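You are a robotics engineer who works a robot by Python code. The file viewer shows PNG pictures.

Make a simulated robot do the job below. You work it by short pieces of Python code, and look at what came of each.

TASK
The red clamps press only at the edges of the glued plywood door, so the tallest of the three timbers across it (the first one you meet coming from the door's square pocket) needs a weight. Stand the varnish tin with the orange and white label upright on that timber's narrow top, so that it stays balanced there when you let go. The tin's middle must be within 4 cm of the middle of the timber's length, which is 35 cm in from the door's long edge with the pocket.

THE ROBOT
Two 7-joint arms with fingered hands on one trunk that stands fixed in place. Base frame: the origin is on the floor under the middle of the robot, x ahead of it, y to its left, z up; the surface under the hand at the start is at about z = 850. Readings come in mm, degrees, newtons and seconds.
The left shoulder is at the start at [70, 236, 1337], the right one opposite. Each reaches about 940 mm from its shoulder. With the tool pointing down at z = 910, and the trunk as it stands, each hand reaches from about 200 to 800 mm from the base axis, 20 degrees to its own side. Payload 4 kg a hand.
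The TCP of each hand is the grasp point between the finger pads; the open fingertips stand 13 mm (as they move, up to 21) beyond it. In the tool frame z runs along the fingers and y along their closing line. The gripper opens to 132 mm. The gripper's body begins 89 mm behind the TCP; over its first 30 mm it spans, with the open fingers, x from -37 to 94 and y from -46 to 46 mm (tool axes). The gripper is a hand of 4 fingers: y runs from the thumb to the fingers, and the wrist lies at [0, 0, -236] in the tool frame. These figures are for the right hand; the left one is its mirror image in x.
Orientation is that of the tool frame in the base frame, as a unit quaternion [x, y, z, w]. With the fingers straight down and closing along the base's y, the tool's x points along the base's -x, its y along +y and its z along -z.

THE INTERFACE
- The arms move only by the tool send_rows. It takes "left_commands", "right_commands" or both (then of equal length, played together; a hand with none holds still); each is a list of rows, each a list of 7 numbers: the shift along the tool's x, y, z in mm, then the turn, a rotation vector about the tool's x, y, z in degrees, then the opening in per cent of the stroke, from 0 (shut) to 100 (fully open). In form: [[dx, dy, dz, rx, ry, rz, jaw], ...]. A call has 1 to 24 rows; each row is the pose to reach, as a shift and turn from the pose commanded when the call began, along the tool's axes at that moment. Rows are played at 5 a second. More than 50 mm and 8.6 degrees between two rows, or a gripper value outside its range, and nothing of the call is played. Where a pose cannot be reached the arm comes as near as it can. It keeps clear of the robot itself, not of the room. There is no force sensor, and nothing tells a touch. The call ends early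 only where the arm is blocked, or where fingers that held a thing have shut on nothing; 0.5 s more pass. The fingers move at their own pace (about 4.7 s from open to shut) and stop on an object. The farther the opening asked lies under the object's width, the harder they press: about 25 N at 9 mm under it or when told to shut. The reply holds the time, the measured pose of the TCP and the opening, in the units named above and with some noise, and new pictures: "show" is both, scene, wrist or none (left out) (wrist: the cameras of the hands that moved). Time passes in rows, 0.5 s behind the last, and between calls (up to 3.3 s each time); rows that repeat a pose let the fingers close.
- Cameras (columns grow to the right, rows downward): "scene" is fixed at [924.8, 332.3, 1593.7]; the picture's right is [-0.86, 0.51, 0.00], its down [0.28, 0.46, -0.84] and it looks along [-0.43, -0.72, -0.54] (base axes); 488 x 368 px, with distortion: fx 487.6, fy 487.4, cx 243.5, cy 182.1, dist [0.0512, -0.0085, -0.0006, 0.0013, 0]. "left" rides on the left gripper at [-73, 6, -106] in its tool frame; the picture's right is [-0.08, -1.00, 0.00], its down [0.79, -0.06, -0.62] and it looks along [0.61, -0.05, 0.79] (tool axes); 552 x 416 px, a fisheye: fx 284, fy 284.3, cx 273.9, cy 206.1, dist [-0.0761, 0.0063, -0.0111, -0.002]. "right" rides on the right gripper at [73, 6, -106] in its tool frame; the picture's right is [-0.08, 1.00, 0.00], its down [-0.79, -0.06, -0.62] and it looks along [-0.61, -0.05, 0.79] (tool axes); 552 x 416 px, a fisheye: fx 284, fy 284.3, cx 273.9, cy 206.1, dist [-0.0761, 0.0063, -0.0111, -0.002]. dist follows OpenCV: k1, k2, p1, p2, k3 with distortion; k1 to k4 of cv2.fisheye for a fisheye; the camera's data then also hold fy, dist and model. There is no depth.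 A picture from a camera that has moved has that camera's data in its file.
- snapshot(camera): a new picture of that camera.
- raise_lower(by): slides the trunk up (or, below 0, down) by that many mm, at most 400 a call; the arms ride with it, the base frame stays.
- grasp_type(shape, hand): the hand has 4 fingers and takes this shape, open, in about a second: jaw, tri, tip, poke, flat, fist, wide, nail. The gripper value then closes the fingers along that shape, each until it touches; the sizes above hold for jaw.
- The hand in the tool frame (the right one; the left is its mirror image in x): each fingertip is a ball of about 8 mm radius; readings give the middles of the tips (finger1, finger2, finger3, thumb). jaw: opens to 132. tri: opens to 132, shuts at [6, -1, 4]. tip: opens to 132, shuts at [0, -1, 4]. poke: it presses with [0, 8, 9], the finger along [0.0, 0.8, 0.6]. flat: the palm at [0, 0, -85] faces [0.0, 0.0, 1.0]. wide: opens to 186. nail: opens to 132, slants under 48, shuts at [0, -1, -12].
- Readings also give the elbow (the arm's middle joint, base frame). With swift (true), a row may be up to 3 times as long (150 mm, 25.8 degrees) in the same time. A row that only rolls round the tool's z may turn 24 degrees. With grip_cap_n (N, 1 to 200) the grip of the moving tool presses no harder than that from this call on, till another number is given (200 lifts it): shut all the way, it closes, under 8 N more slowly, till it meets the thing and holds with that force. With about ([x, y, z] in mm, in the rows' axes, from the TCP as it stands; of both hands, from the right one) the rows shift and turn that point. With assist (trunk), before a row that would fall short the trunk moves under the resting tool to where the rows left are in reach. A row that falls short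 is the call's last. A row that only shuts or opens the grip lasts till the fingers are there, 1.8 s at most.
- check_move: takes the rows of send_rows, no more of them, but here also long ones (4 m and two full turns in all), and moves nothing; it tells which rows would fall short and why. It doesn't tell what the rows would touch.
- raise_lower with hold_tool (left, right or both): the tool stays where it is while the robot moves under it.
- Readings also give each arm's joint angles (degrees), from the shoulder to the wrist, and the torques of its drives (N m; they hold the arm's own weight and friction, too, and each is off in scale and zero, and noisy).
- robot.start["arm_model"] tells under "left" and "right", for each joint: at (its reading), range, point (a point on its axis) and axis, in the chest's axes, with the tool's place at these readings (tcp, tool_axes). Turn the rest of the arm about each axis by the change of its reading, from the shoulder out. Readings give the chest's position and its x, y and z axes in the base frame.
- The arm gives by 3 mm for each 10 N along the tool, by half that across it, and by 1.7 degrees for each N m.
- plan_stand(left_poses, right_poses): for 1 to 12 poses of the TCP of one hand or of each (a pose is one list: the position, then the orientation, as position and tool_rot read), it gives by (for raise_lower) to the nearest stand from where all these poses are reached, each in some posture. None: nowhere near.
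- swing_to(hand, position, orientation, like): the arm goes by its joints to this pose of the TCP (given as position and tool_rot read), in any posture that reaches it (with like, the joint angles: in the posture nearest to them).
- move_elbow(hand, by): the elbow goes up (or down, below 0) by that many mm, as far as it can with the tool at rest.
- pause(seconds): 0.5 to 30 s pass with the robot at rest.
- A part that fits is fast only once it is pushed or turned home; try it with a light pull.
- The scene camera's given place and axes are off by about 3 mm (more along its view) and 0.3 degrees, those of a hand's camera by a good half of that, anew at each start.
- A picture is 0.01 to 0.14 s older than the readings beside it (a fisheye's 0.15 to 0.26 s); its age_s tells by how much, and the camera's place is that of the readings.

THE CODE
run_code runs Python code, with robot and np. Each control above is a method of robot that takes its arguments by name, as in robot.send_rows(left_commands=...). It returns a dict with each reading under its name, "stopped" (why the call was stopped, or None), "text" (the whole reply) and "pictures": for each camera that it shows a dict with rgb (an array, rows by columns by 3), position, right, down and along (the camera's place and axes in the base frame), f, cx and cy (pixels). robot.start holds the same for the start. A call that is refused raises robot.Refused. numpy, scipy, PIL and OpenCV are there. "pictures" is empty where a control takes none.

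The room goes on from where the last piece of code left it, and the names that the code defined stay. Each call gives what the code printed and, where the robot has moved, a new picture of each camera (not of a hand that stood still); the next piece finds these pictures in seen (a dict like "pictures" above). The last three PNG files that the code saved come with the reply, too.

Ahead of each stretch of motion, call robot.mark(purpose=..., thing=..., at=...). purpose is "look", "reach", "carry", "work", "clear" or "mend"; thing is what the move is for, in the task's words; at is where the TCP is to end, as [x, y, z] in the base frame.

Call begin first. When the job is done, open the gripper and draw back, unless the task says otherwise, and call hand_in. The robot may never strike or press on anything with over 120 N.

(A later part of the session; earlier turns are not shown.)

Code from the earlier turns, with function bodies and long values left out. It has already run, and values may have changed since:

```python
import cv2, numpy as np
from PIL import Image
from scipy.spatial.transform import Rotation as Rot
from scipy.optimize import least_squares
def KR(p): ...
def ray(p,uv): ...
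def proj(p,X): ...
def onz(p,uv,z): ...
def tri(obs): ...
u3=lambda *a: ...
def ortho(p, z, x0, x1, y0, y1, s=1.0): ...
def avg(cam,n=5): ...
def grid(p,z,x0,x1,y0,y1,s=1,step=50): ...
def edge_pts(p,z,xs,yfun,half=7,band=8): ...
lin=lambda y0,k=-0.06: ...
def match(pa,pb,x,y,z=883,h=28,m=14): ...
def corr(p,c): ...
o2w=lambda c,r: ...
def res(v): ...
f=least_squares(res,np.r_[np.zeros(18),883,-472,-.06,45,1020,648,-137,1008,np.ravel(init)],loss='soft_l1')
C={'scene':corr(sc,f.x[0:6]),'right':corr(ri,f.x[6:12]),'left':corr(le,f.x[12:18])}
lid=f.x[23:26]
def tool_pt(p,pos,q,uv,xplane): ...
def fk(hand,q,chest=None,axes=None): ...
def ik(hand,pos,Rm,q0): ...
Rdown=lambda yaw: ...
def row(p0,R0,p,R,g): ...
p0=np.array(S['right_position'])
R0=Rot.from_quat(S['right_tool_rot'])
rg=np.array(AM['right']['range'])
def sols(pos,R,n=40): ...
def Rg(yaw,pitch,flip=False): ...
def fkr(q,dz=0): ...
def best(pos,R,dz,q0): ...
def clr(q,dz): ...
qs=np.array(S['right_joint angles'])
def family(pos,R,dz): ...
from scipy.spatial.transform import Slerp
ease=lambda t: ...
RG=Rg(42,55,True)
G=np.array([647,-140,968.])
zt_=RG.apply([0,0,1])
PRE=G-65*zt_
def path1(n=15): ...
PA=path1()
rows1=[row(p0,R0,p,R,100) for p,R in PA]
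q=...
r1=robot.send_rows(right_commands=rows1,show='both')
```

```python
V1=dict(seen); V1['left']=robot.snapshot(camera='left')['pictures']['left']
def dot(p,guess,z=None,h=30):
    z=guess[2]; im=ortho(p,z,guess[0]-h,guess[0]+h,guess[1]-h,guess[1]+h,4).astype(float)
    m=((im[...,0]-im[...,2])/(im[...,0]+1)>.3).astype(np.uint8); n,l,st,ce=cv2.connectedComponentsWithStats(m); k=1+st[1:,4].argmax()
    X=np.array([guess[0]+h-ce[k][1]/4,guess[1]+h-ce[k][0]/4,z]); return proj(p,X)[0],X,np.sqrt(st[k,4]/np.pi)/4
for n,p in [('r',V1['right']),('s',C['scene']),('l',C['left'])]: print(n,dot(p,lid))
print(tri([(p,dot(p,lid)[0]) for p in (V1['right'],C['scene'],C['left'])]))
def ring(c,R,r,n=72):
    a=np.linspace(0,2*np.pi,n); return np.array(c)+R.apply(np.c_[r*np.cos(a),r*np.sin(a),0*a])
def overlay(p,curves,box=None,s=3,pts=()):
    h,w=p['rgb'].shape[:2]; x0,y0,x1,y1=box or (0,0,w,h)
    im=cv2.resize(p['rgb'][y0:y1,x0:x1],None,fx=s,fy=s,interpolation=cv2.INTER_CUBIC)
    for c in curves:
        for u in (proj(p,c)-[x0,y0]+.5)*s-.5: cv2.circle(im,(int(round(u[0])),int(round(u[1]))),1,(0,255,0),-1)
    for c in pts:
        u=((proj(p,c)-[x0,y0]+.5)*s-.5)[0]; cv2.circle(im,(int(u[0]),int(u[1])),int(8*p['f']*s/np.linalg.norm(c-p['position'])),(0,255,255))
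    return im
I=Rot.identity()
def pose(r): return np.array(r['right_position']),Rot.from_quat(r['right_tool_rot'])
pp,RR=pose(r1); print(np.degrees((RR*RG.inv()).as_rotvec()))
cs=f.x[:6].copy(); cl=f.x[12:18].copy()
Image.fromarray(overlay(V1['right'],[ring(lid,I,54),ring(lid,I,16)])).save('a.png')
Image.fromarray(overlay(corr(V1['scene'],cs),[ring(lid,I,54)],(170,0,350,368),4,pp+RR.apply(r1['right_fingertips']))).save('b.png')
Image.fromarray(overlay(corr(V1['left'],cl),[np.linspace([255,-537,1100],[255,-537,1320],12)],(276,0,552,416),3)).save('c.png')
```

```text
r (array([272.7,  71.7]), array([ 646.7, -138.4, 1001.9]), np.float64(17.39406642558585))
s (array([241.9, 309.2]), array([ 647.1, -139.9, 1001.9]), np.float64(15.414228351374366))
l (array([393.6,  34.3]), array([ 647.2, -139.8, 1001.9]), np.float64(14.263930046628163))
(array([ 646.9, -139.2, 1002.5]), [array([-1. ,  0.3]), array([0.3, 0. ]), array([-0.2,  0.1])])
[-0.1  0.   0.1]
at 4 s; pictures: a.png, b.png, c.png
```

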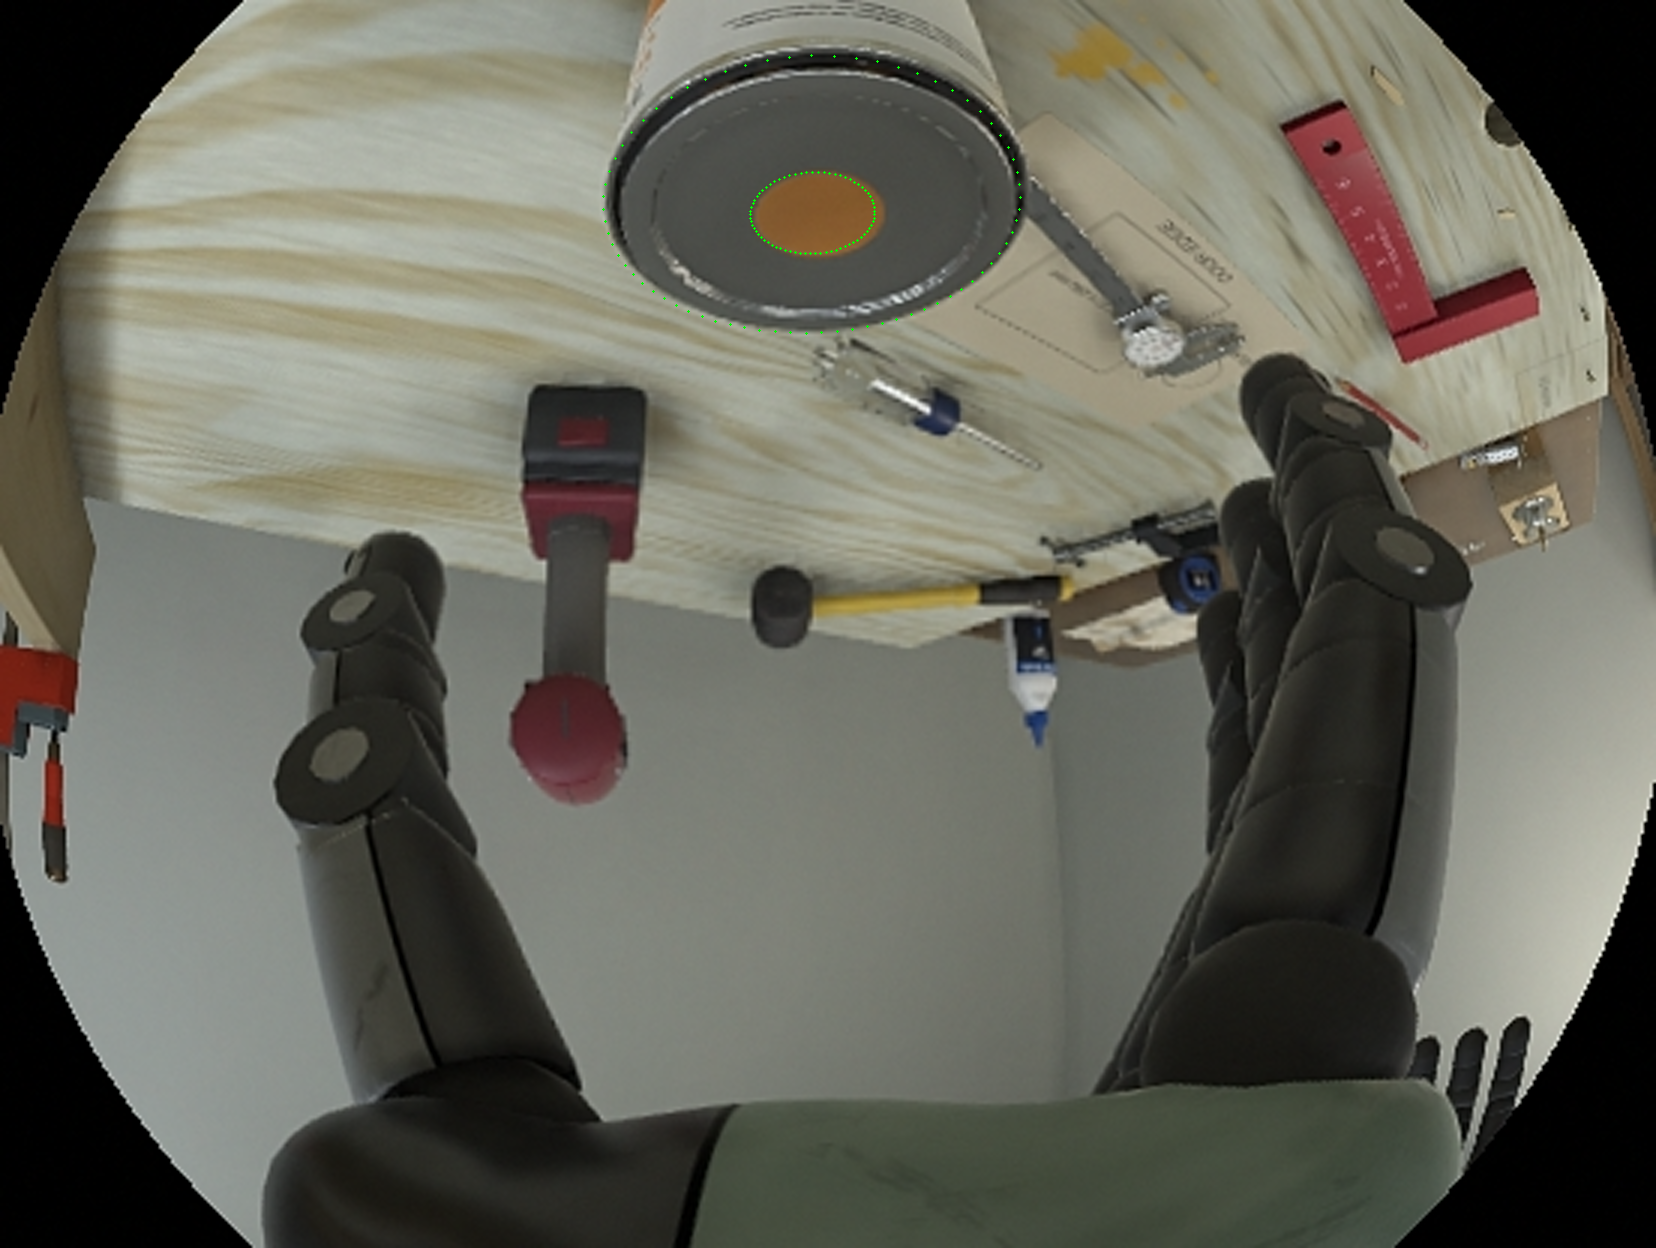

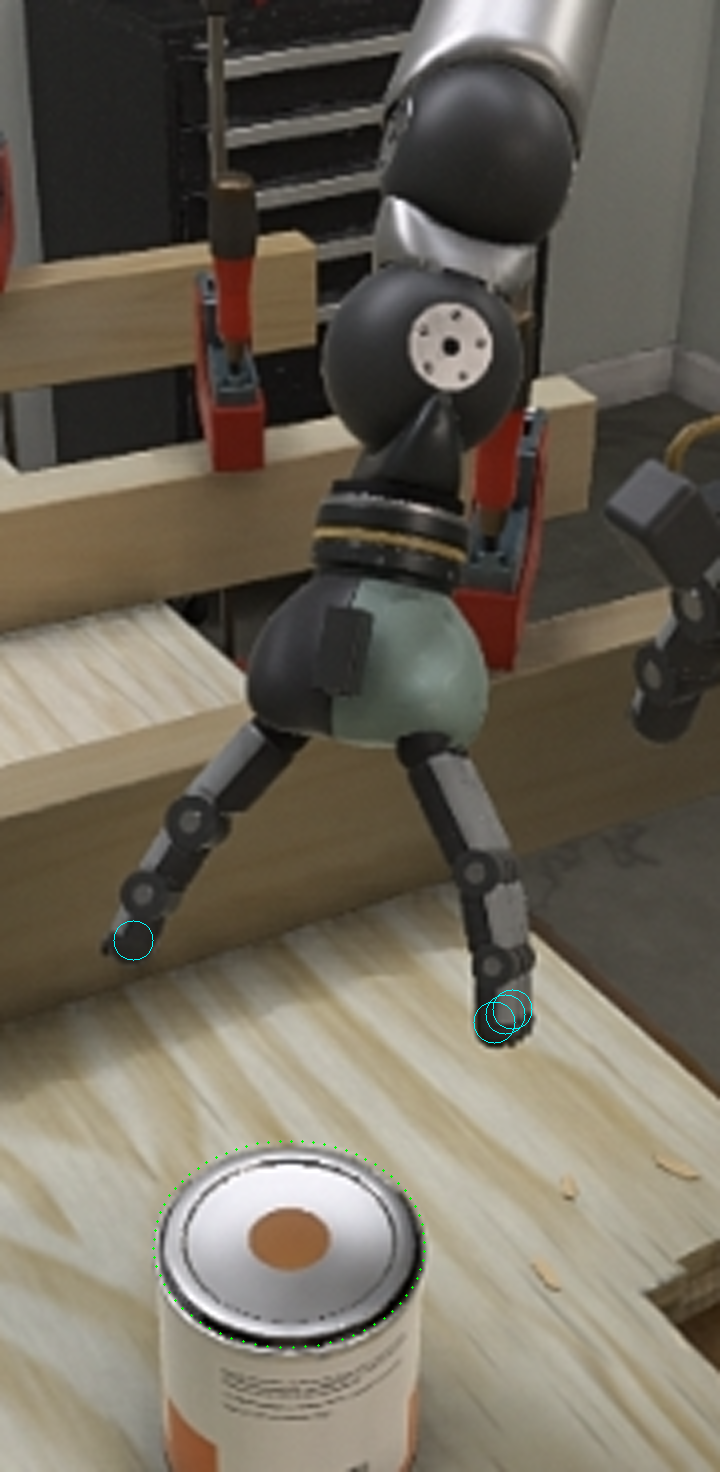

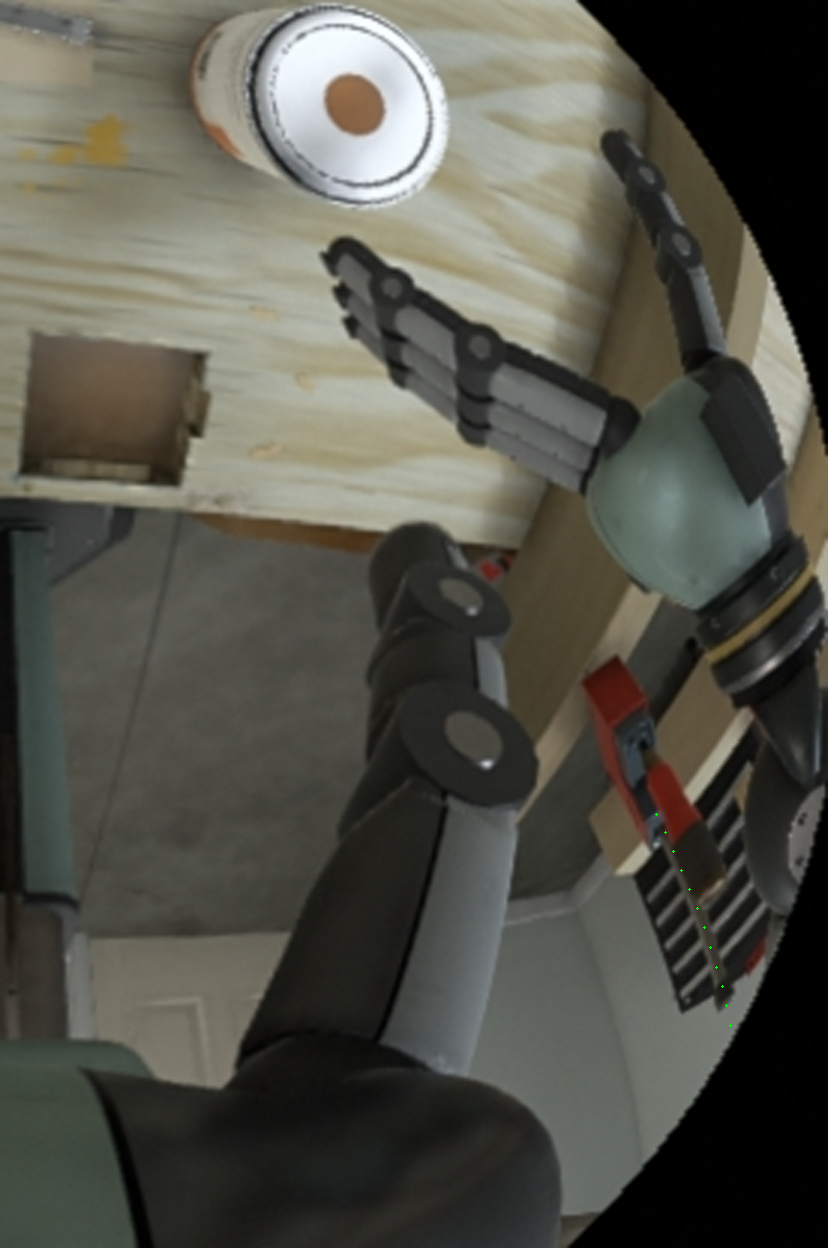

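```python
G=np.array([647,-139,968.])+RG.apply([0,0.5,0])
rows2=[row(PRE,RG,PRE+(G-PRE)*s,RG,100) for s in (.2,.48,.74,.92,1)]
t=robot.check_move(right_commands=rows2)['text'];print(t)
if t.startswith('every'):
    r2=robot.raise_lower(by=-90); print(r2['right_position'],r2['right_elbow'],r2['stopped'])
    if r2['stopped'] is None and np.linalg.norm(np.array(r2['right_position'])-PRE)<4:
        r3=robot.send_rows(right_commands=rows2,show='both'); print(r3['text'])
```

```text
every row is in reach
right fingertips at the last pose, as now bent (base frame): [[585.0, -95.0, 1041.0], [599.0, -83.0, 1054.0], [613.0, -70.0, 1067.0], [698.0, -194.0, 1055.0]]
[618.7, -166.0, 1022.7] [289.3, -447.3, 1413.7] None
t: 7.3
left_position: [558.3, 17.5, 1180.2]
left_tool_rot: [0.0, 1.0, 0.001, -0.002]
left_gripper_width: 131.7
left_shape: jaw
left_fingertips: [[-23.1, 73.7, 5.3], [0.0, 73.6, 5.8], [23.3, 74.3, 3.9], [0.1, -76.0, 3.5]]
left_joint angles: [138.4, 0.4, -125.8, 76.8, -69.7, 54.6, -109.6]
left_joint torques: [18.77, 5.06, 6.3, -8.44, 0.21, -0.22, 0.07]
left_elbow: [314.4, 209.6, 1495.6]
right_position: [645.5, -139.8, 968.5]
right_tool_rot: [-0.342, 0.89, 0.107, 0.281]
right_gripper_width: 132.0
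right_shape: jaw
right_fingertips: [[22.8, 74.1, 4.7], [0.2, 74.6, 4.5], [-22.7, 73.9, 5.9], [-0.6, -75.8, 4.8]]
right_joint angles: [-59.3, 143.6, 39.9, 104.7, -22.3, 1.7, 25.8]
right_joint torques: [17.31, 3.77, 8.03, -2.65, 1.39, -0.01, 0.02]
right_elbow: [334.0, -426.5, 1377.7]
right joints allow a turn about the tool's z of: [150.0, -200.0]
trunk travel left (down, up): [-726.0, 214.0]
chest position: [5.1, -2.3, 1248.0]
chest axes: [[1.0, -0.0002, -0.0037], [0.0002, 1.0, 0.0014], [0.0037, -0.0014, 1.0]]
at 7 s; pictures: scene, right, left
```

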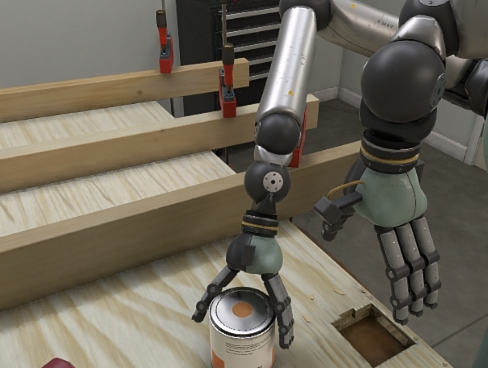

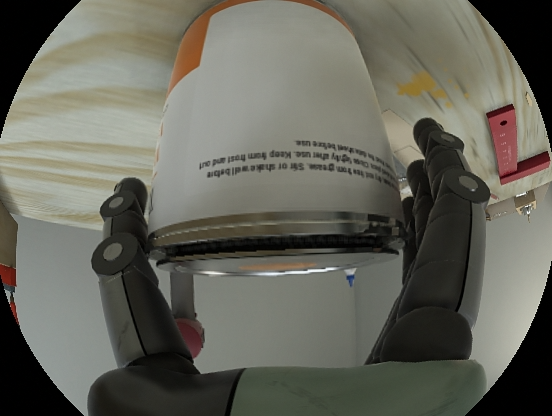

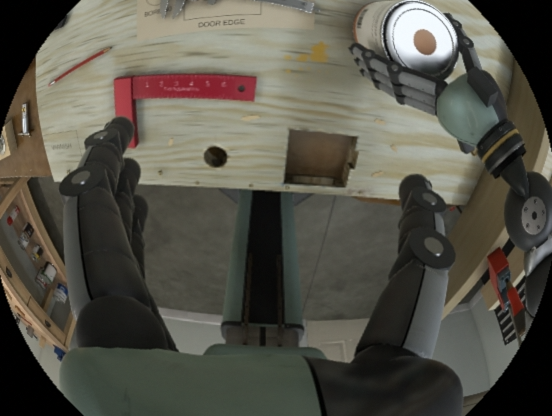

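```python
V3=dict(seen); pp,RR=pose(r3); lid=np.array([646.9,-139.2,1002.5])
cv_=[ring(lid,I,53.5),ring([*lid[:2],881],I,53.5)]
Image.fromarray(overlay(V3['right'],cv_)).save('a.png')
Image.fromarray(overlay(corr(V3['scene'],cs),[],(170,210,320,368),6)).save('b.png')
Image.fromarray(overlay(corr(V3['left'],cl),[],(330,0,530,170),6)).save('c.png')
print(dot(corr(V3['scene'],cs),lid))
```

```text
(array([242.2, 308.9]), array([ 646.7, -139.9, 1002.5]), np.float64(16.196516136231782))
at 7 s; pictures: a.png, b.png, c.png
```

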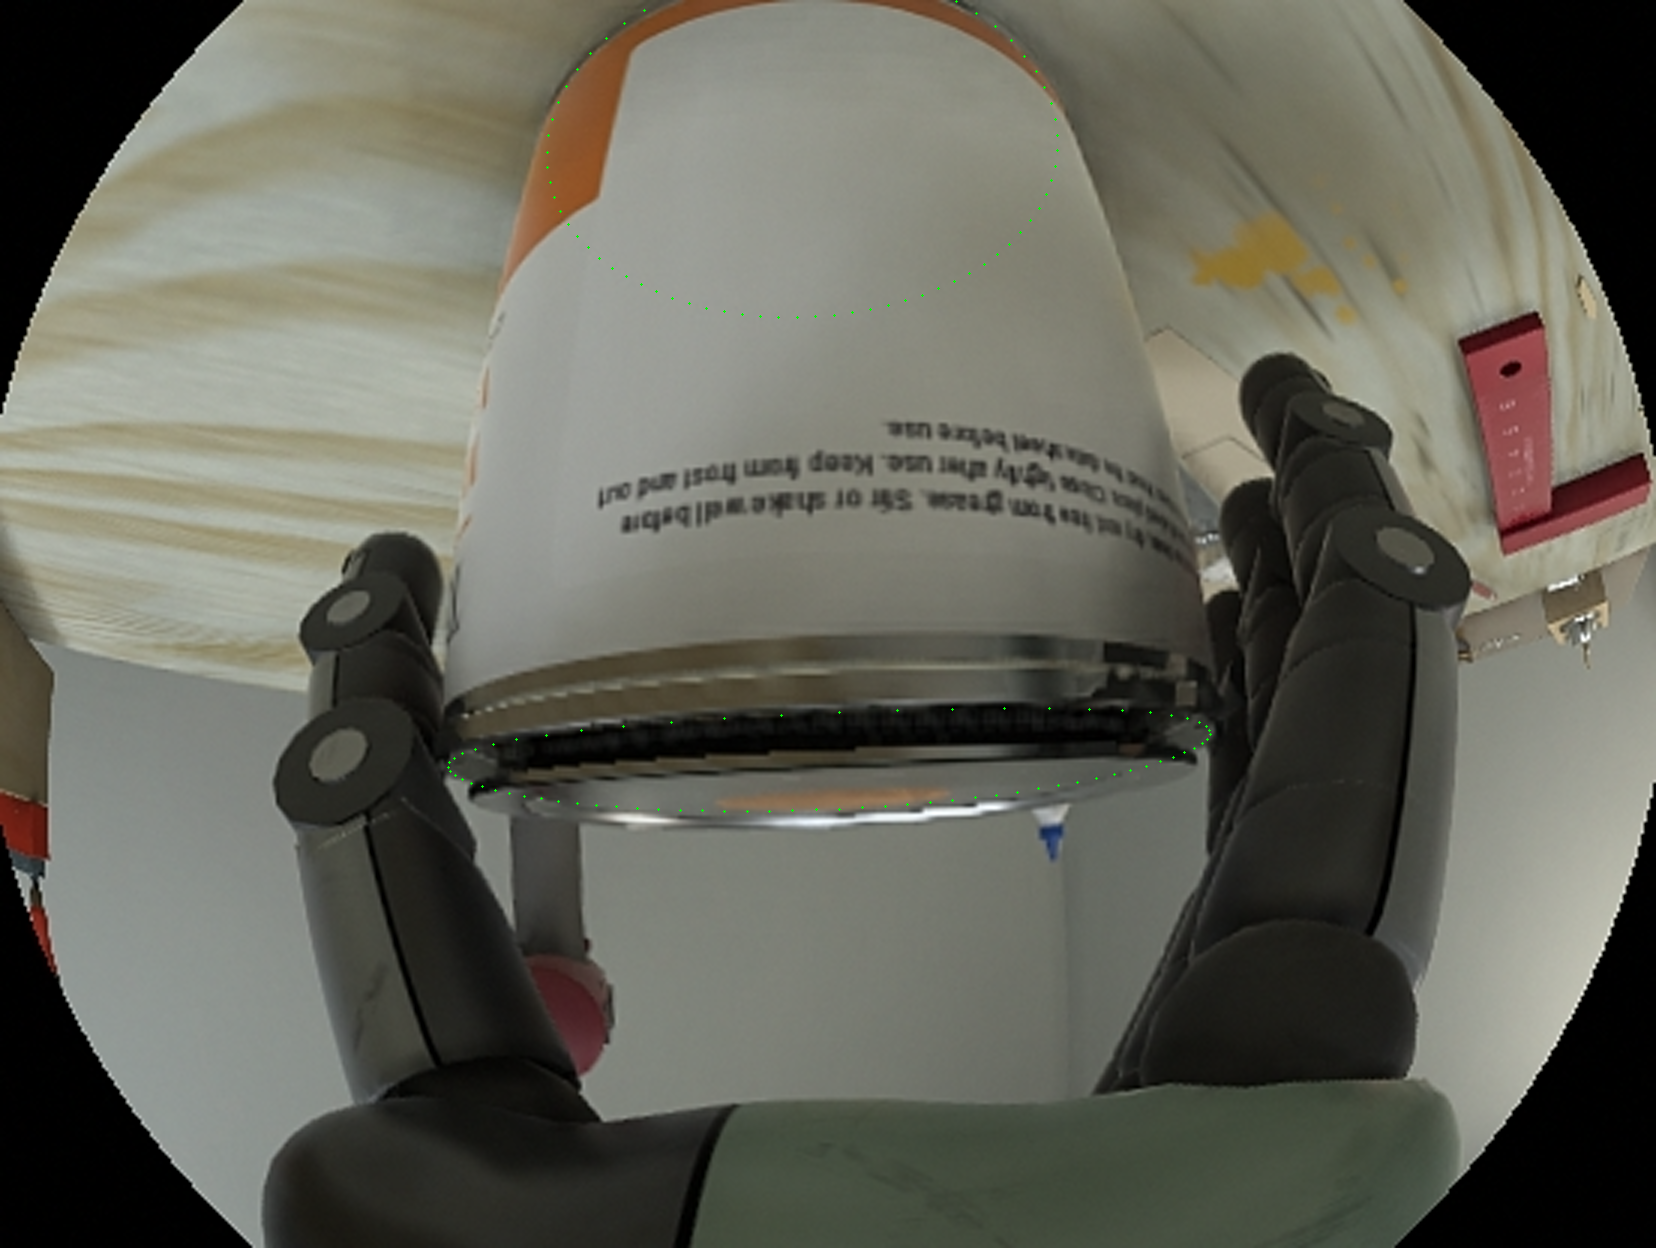

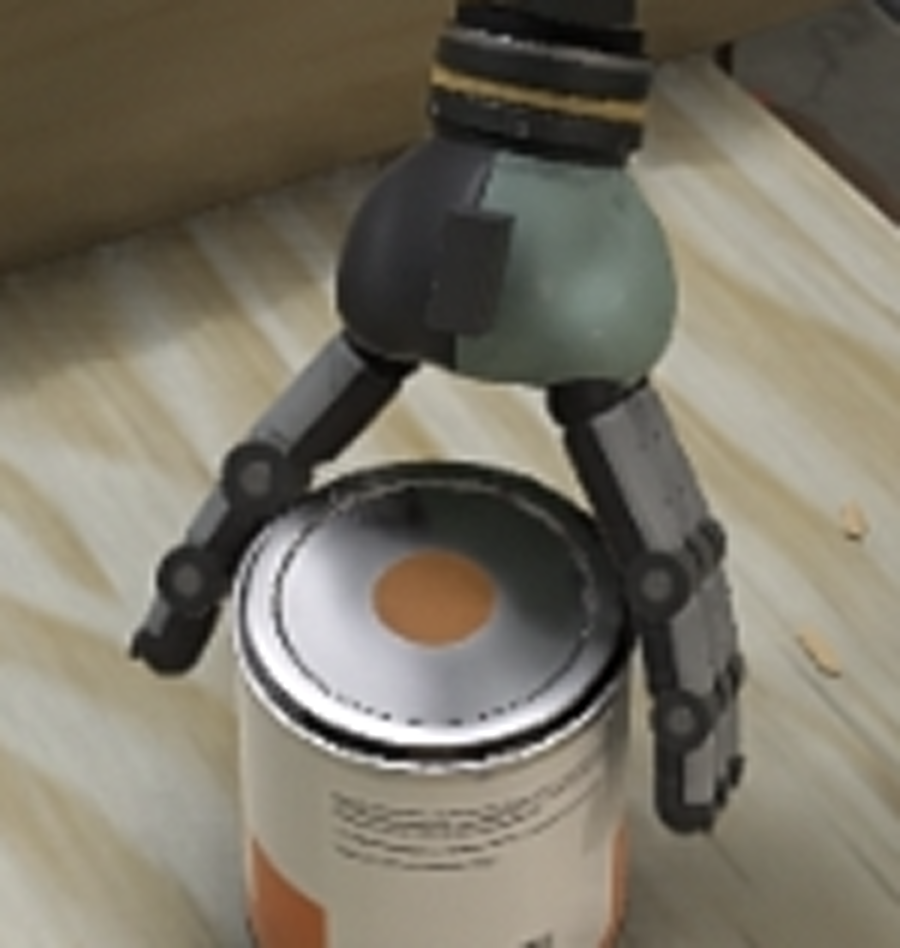

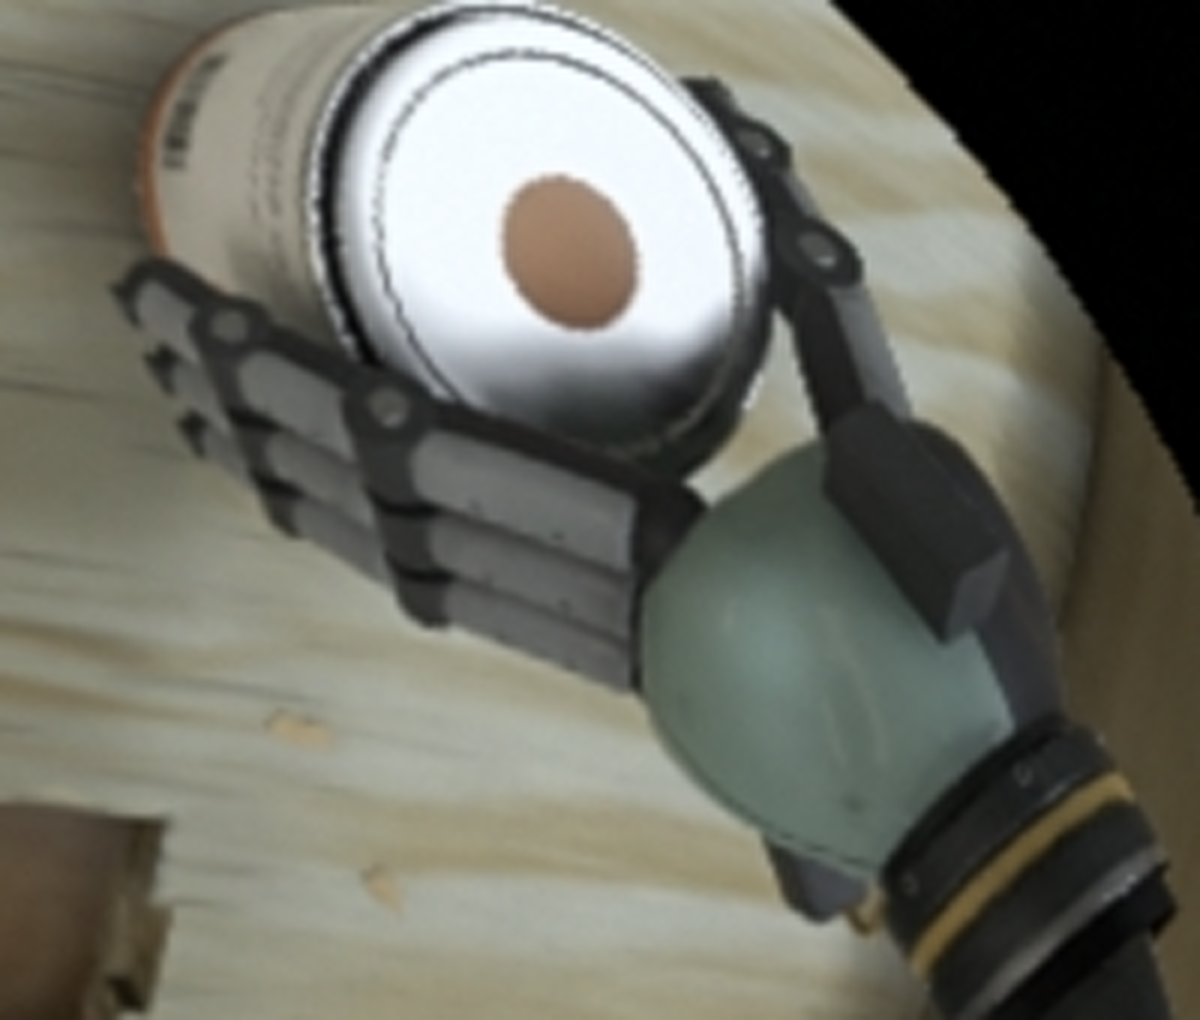

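```python
r4=robot.send_rows(right_commands=[[0,0,0,0,0,0,0]],show='both'); print(r4['text'])
V4=r4['pictures']
Image.fromarray(overlay(V4['right'],cv_)).save('a.png')
Image.fromarray(overlay(corr(V4['scene'],cs),[],(170,210,320,368),6)).save('b.png')
print(dot(corr(V4['scene'],cs),lid))
```

```text
t: 9.7
left_position: [558.7, 17.6, 1179.8]
left_tool_rot: [0.0, 1.0, 0.0, -0.002]
left_gripper_width: 131.7
left_shape: jaw
left_fingertips: [[-23.1, 73.7, 5.3], [0.0, 73.6, 5.8], [23.3, 74.3, 3.9], [0.1, -76.0, 3.5]]
left_joint angles: [138.4, 0.4, -125.8, 76.7, -69.6, 54.6, -109.6]
left_joint torques: [19.66, 5.62, 6.74, -8.56, 0.03, -0.19, 0.14]
left_elbow: [314.4, 209.6, 1495.6]
right_position: [645.2, -139.5, 968.0]
right_tool_rot: [-0.342, 0.891, 0.113, 0.277]
right_gripper_width: 103.3
right_shape: jaw
right_fingertips: [[23.1, 53.9, 5.6], [-0.4, 56.2, 5.3], [-22.0, 51.9, 5.2], [0.0, -62.6, 7.3]]
right_joint angles: [-59.5, 143.4, 39.9, 104.4, -22.0, 2.7, 25.7]
right_joint torques: [17.28, 3.09, 8.36, -2.96, 1.2, -0.25, -0.18]
right_elbow: [333.5, -426.5, 1375.3]
right joints allow a turn about the tool's z of: [150.0, -200.0]
trunk travel left (down, up): [-726.0, 214.0]
chest position: [5.4, -2.3, 1247.9]
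chest axes: [[1.0, -0.0001, -0.0039], [0.0001, 1.0, 0.0014], [0.0039, -0.0014, 1.0]]
(array([242.3, 308.8]), array([ 646.4, -139.8, 1002.5]), np.float64(16.1546995618902))
at 10 s; pictures: scene, right, a.png, b.png
```

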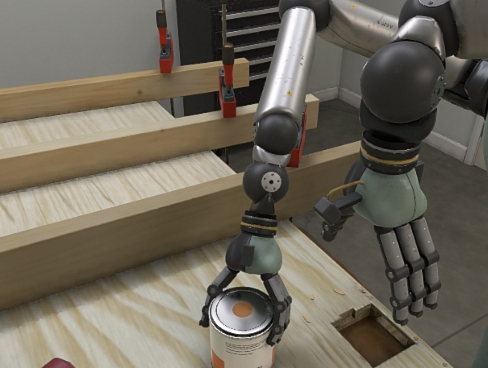

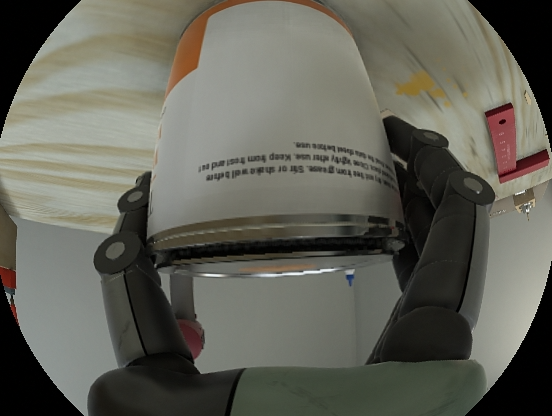

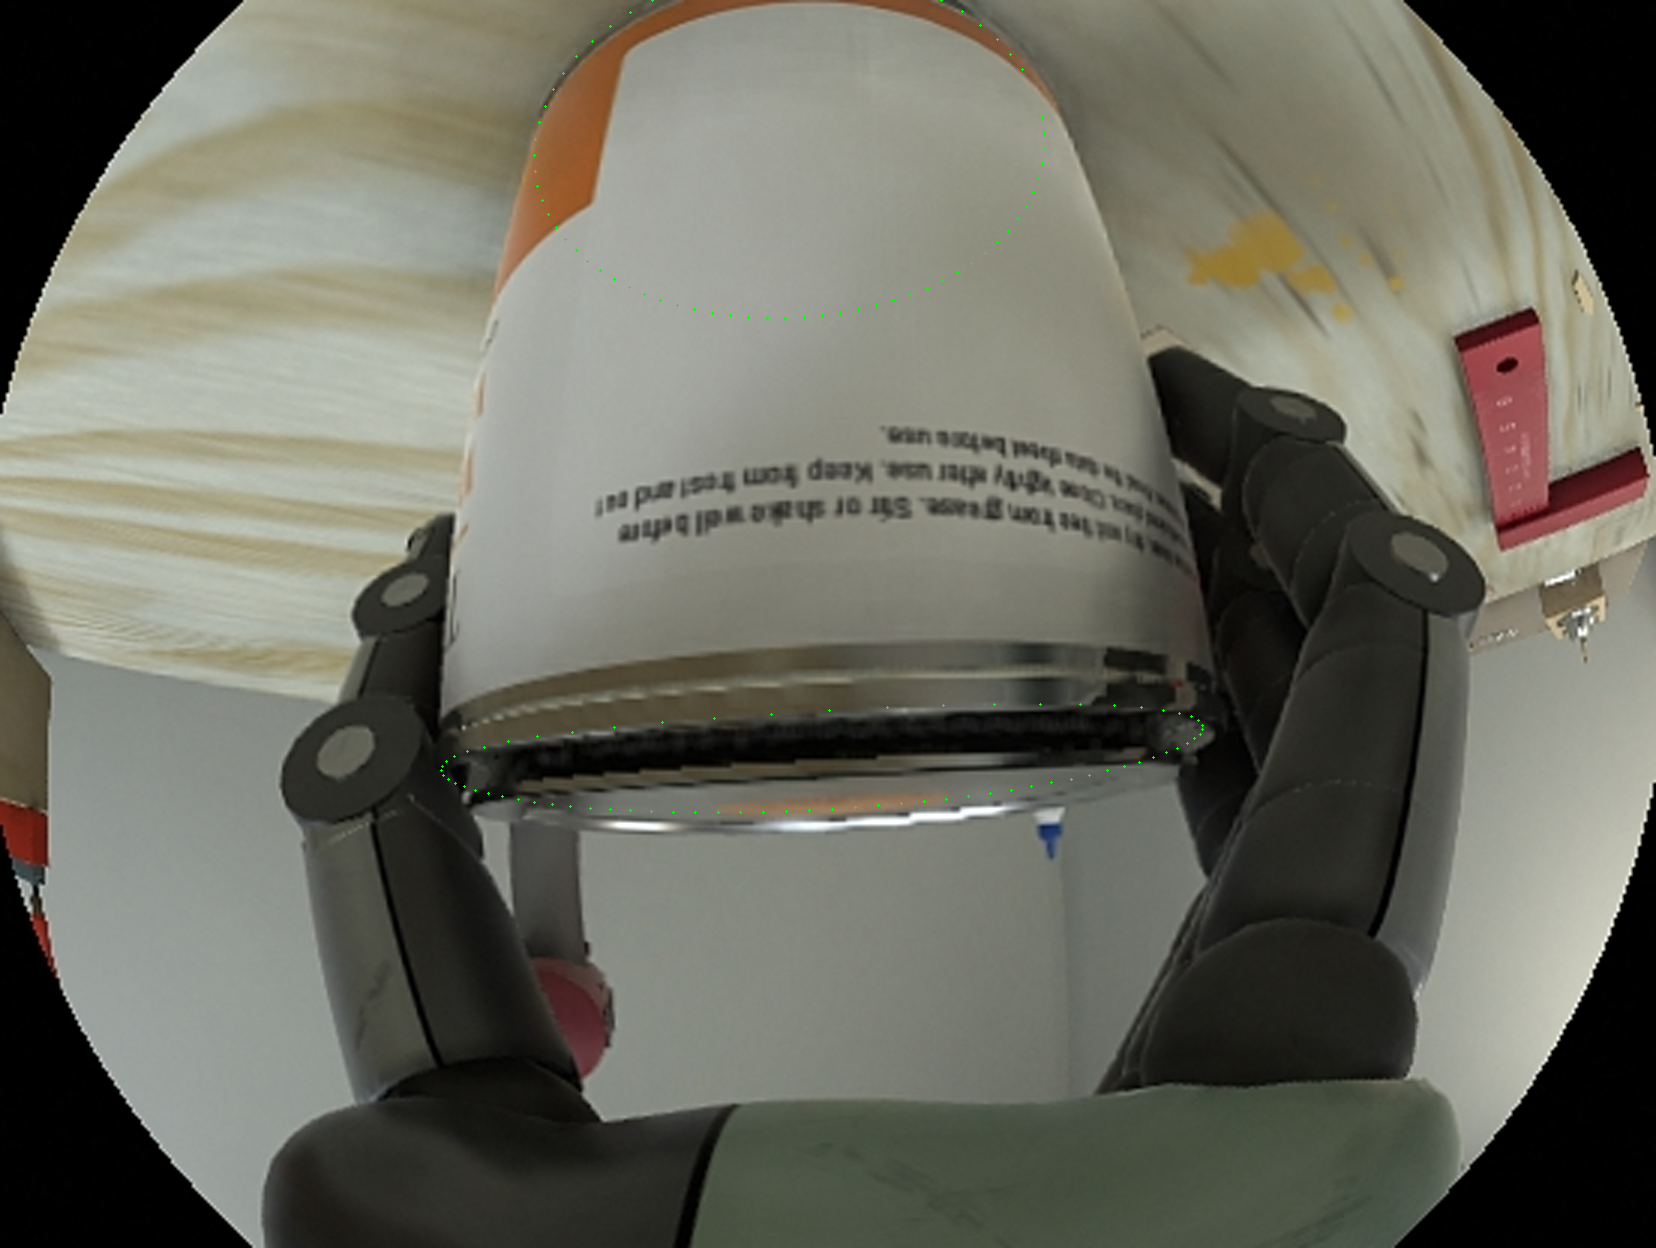

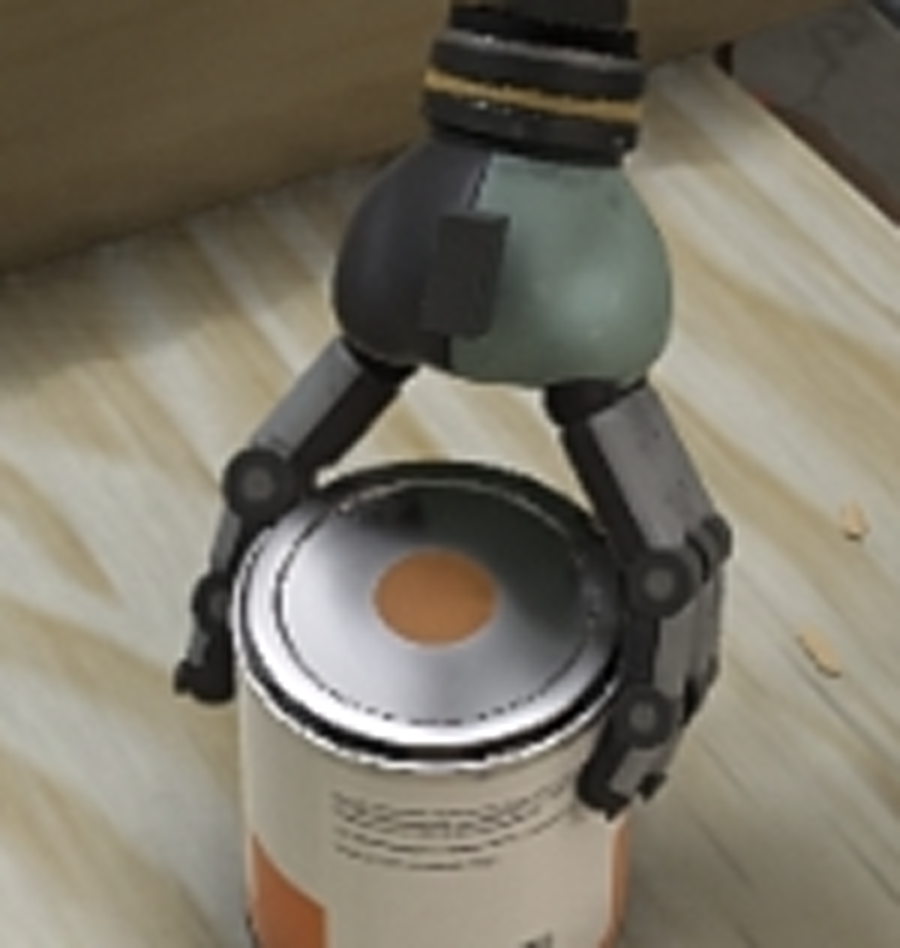

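```python
robot.mark(purpose="carry",thing="varnish tin onto the tallest timber's top",at=[698,-476,1103])
cur_p,cur_R=G.copy(),RG
def go(poses,g,show='both',**k):
    global cur_p,cur_R
    gs=g if hasattr(g,'__len__') else [g]*len(poses)
    r=robot.send_rows(right_commands=[row(cur_p,cur_R,p,R,gg) for (p,R),gg in zip(poses,gs)],show=show,**k)
    cur_p,cur_R=np.array(poses[-1][0],float),poses[-1][1]
    print('stopped',r['stopped']); print('\n'.join(l for l in r['text'].split('\n') if not l.startswith('left')))
    pp,RR=pose(r); print('err',pp-cur_p,np.degrees((RR*cur_R.inv()).as_rotvec()))
    return r
r5=go([(G+[0,0,h],RG) for h in (4,12,22,30)],0)
V5=r5['pictures']
Image.fromarray(overlay(V5['right'],[c+[0,0,30] for c in cv_])).save('a.png')
Image.fromarray(overlay(corr(V5['scene'],cs),[c+[0,0,30] for c in cv_],(170,200,320,368),6)).save('b.png')
```

```text
stopped None
t: 11.4
right_position: [647.0, -139.3, 997.8]
right_tool_rot: [-0.342, 0.891, 0.108, 0.28]
right_gripper_width: 101.2
right_shape: jaw
right_fingertips: [[23.4, 53.3, 5.4], [0.5, 55.8, 5.6], [-22.9, 50.6, 5.8], [-0.5, -64.5, 6.2]]
right_joint angles: [-55.6, 143.1, 40.4, 105.7, -24.5, 4.2, 27.1]
right_joint torques: [23.26, 2.09, 12.37, -5.39, 2.69, -0.85, 0.04]
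right_elbow: [321.0, -427.1, 1390.2]
right joints allow a turn about the tool's z of: [150.0, -200.0]
trunk travel left (down, up): [-726.0, 214.0]
chest position: [6.0, -0.5, 1248.6]
chest axes: [[1.0, 0.0, -0.0048], [0.0, 1.0, 0.0013], [0.0048, -0.0013, 1.0]]
err [ 0.3 -0.7 -0.2] [-0.   0.1  0. ]
at 11 s; pictures: scene, right, a.png, b.png
```

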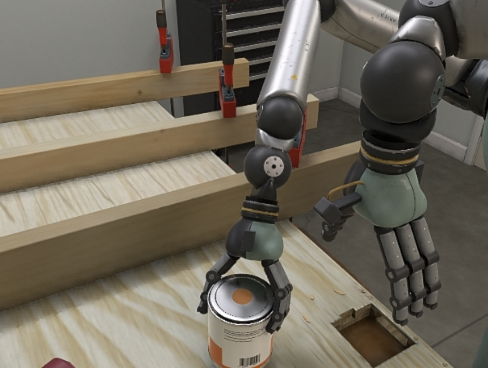

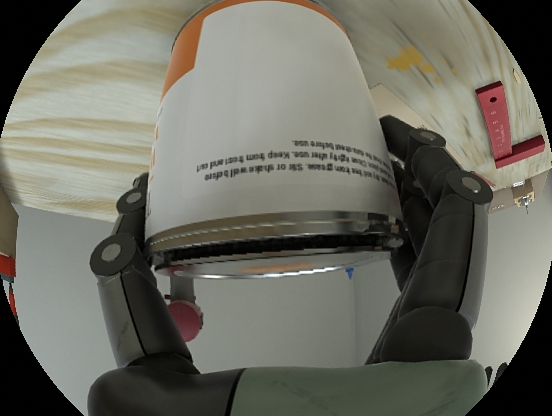

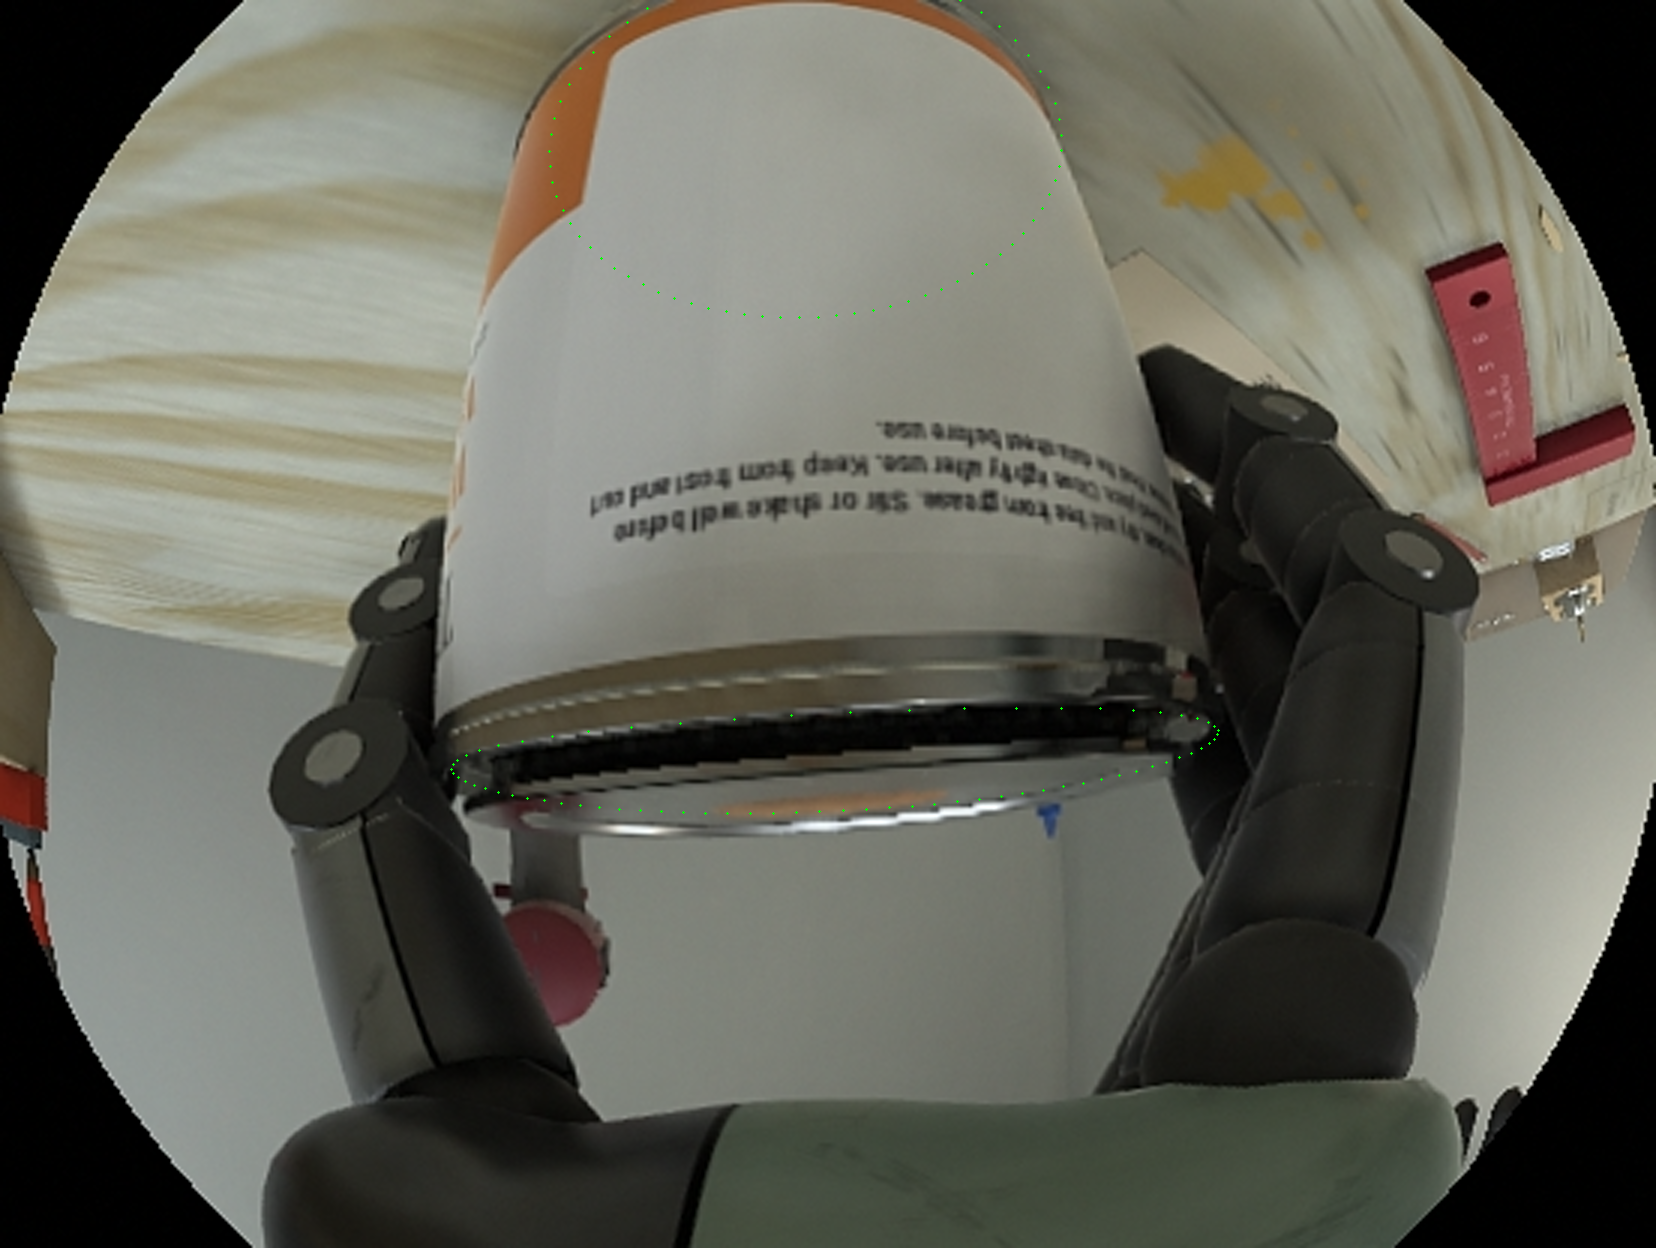

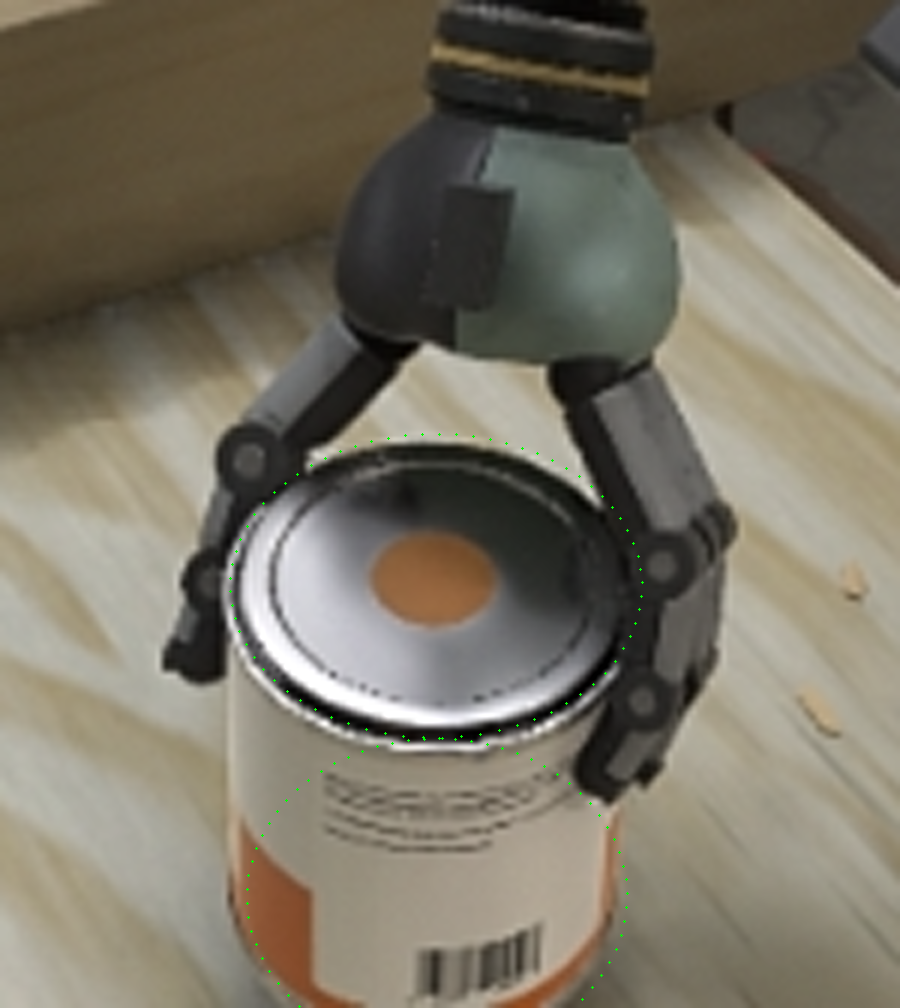

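```python
for dz in (10,30,50):
    for yaw in (15,25,35,42):
        F=family(np.array([698,-476,1103]),Rg(yaw,55,True),dz)
        print(dz,yaw,[(int(q[0]),round(m),c) for q,m,c in F])
```

```text
10 15 [(-66, 0, [174, 81]), (-63, 3, [177, 89]), (-60, 6, [181, 98]), (-57, 9, [185, 108]), (-54, 12, [188, 118]), (-51, 15, [193, 131]), (-48, 17, [198, 148])]
10 25 [(-66, 0, [177, 85]), (-63, 3, [181, 93]), (-60, 6, [184, 101]), (-57, 9, [188, 112]), (-54, 12, [192, 123]), (-51, 15, [196, 138])]
10 35 [(-66, 0, [181, 93]), (-63, 3, [185, 101]), (-60, 6, [189, 111]), (-57, 9, [193, 122]), (-54, 12, [197, 136])]
10 42 [(-66, 0, [183, 101]), (-63, 3, [187, 111]), (-60, 6, [191, 121]), (-57, 9, [196, 135])]
30 15 [(-66, 0, [183, 99]), (-63, 3, [187, 108]), (-60, 6, [190, 117]), (-57, 9, [194, 127]), (-54, 12, [198, 139]), (-51, 15, [202, 155])]
30 25 [(-66, 0, [187, 102]), (-63, 3, [190, 111]), (-60, 6, [194, 121]), (-57, 9, [198, 131]), (-54, 12, [202, 146]), (-51, 11, [208, 174])]
30 35 [(-66, 0, [191, 110]), (-63, 3, [195, 120]), (-60, 6, [199, 131]), (-57, 9, [203, 144])]
30 42 [(-66, 0, [194, 119]), (-63, 3, [198, 129]), (-60, 6, [202, 143])]
50 15 [(-66, 0, [193, 118]), (-63, 3, [196, 126]), (-60, 6, [199, 136]), (-57, 9, [203, 148]), (-54, 12, [207, 163])]
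50 25 [(-66, 0, [196, 121]), (-63, 3, [200, 130]), (-60, 6, [203, 141]), (-57, 9, [207, 154]), (-54, 11, [212, 179])]
50 35 [(-66, 0, [201, 129]), (-63, 3, [204, 140]), (-60, 6, [208, 152])]
50 42 [(-66, 0, [204, 138]), (-63, 3, [207, 151])]
at 11 s; pictures: none, as the robot has not moved
```

```python
r6=robot.raise_lower(by=140); cur_p=cur_p+[0,0,140]; print(r6['text'])
```

```text
t: 13.7
left_position: [560.7, 18.3, 1319.0]
left_tool_rot: [0.0, 1.0, 0.0, -0.002]
left_gripper_width: 131.7
left_shape: jaw
left_fingertips: [[-23.1, 73.7, 5.3], [0.0, 73.6, 5.8], [23.3, 74.3, 3.9], [0.1, -76.0, 3.5]]
left_joint angles: [138.7, 0.5, -125.9, 77.1, -69.3, 54.7, -109.2]
left_joint torques: [19.51, 3.85, 6.64, -9.09, 0.01, -0.11, -0.02]
left_elbow: [312.6, 211.9, 1634.4]
right_position: [647.1, -138.8, 1137.3]
right_tool_rot: [-0.342, 0.891, 0.108, 0.28]
right_gripper_width: 101.8
right_shape: jaw
right_fingertips: [[23.8, 51.3, 5.8], [0.5, 55.8, 5.6], [-23.0, 49.4, 5.7], [-0.4, -65.6, 5.7]]
right_joint angles: [-55.5, 143.2, 40.4, 105.8, -24.4, 4.2, 27.3]
right_joint torques: [23.44, 2.08, 12.5, -4.75, 2.46, -0.75, 0.09]
right_elbow: [322.9, -425.8, 1530.0]
trunk travel left (down, up): [-866.0, 74.0]
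chest position: [7.8, -1.9, 1386.8]
chest axes: [[1.0, 0.0, -0.0054], [0.0, 1.0, 0.0012], [0.0054, -0.0012, 1.0]]
at 14 s; pictures: scene, right, left
```

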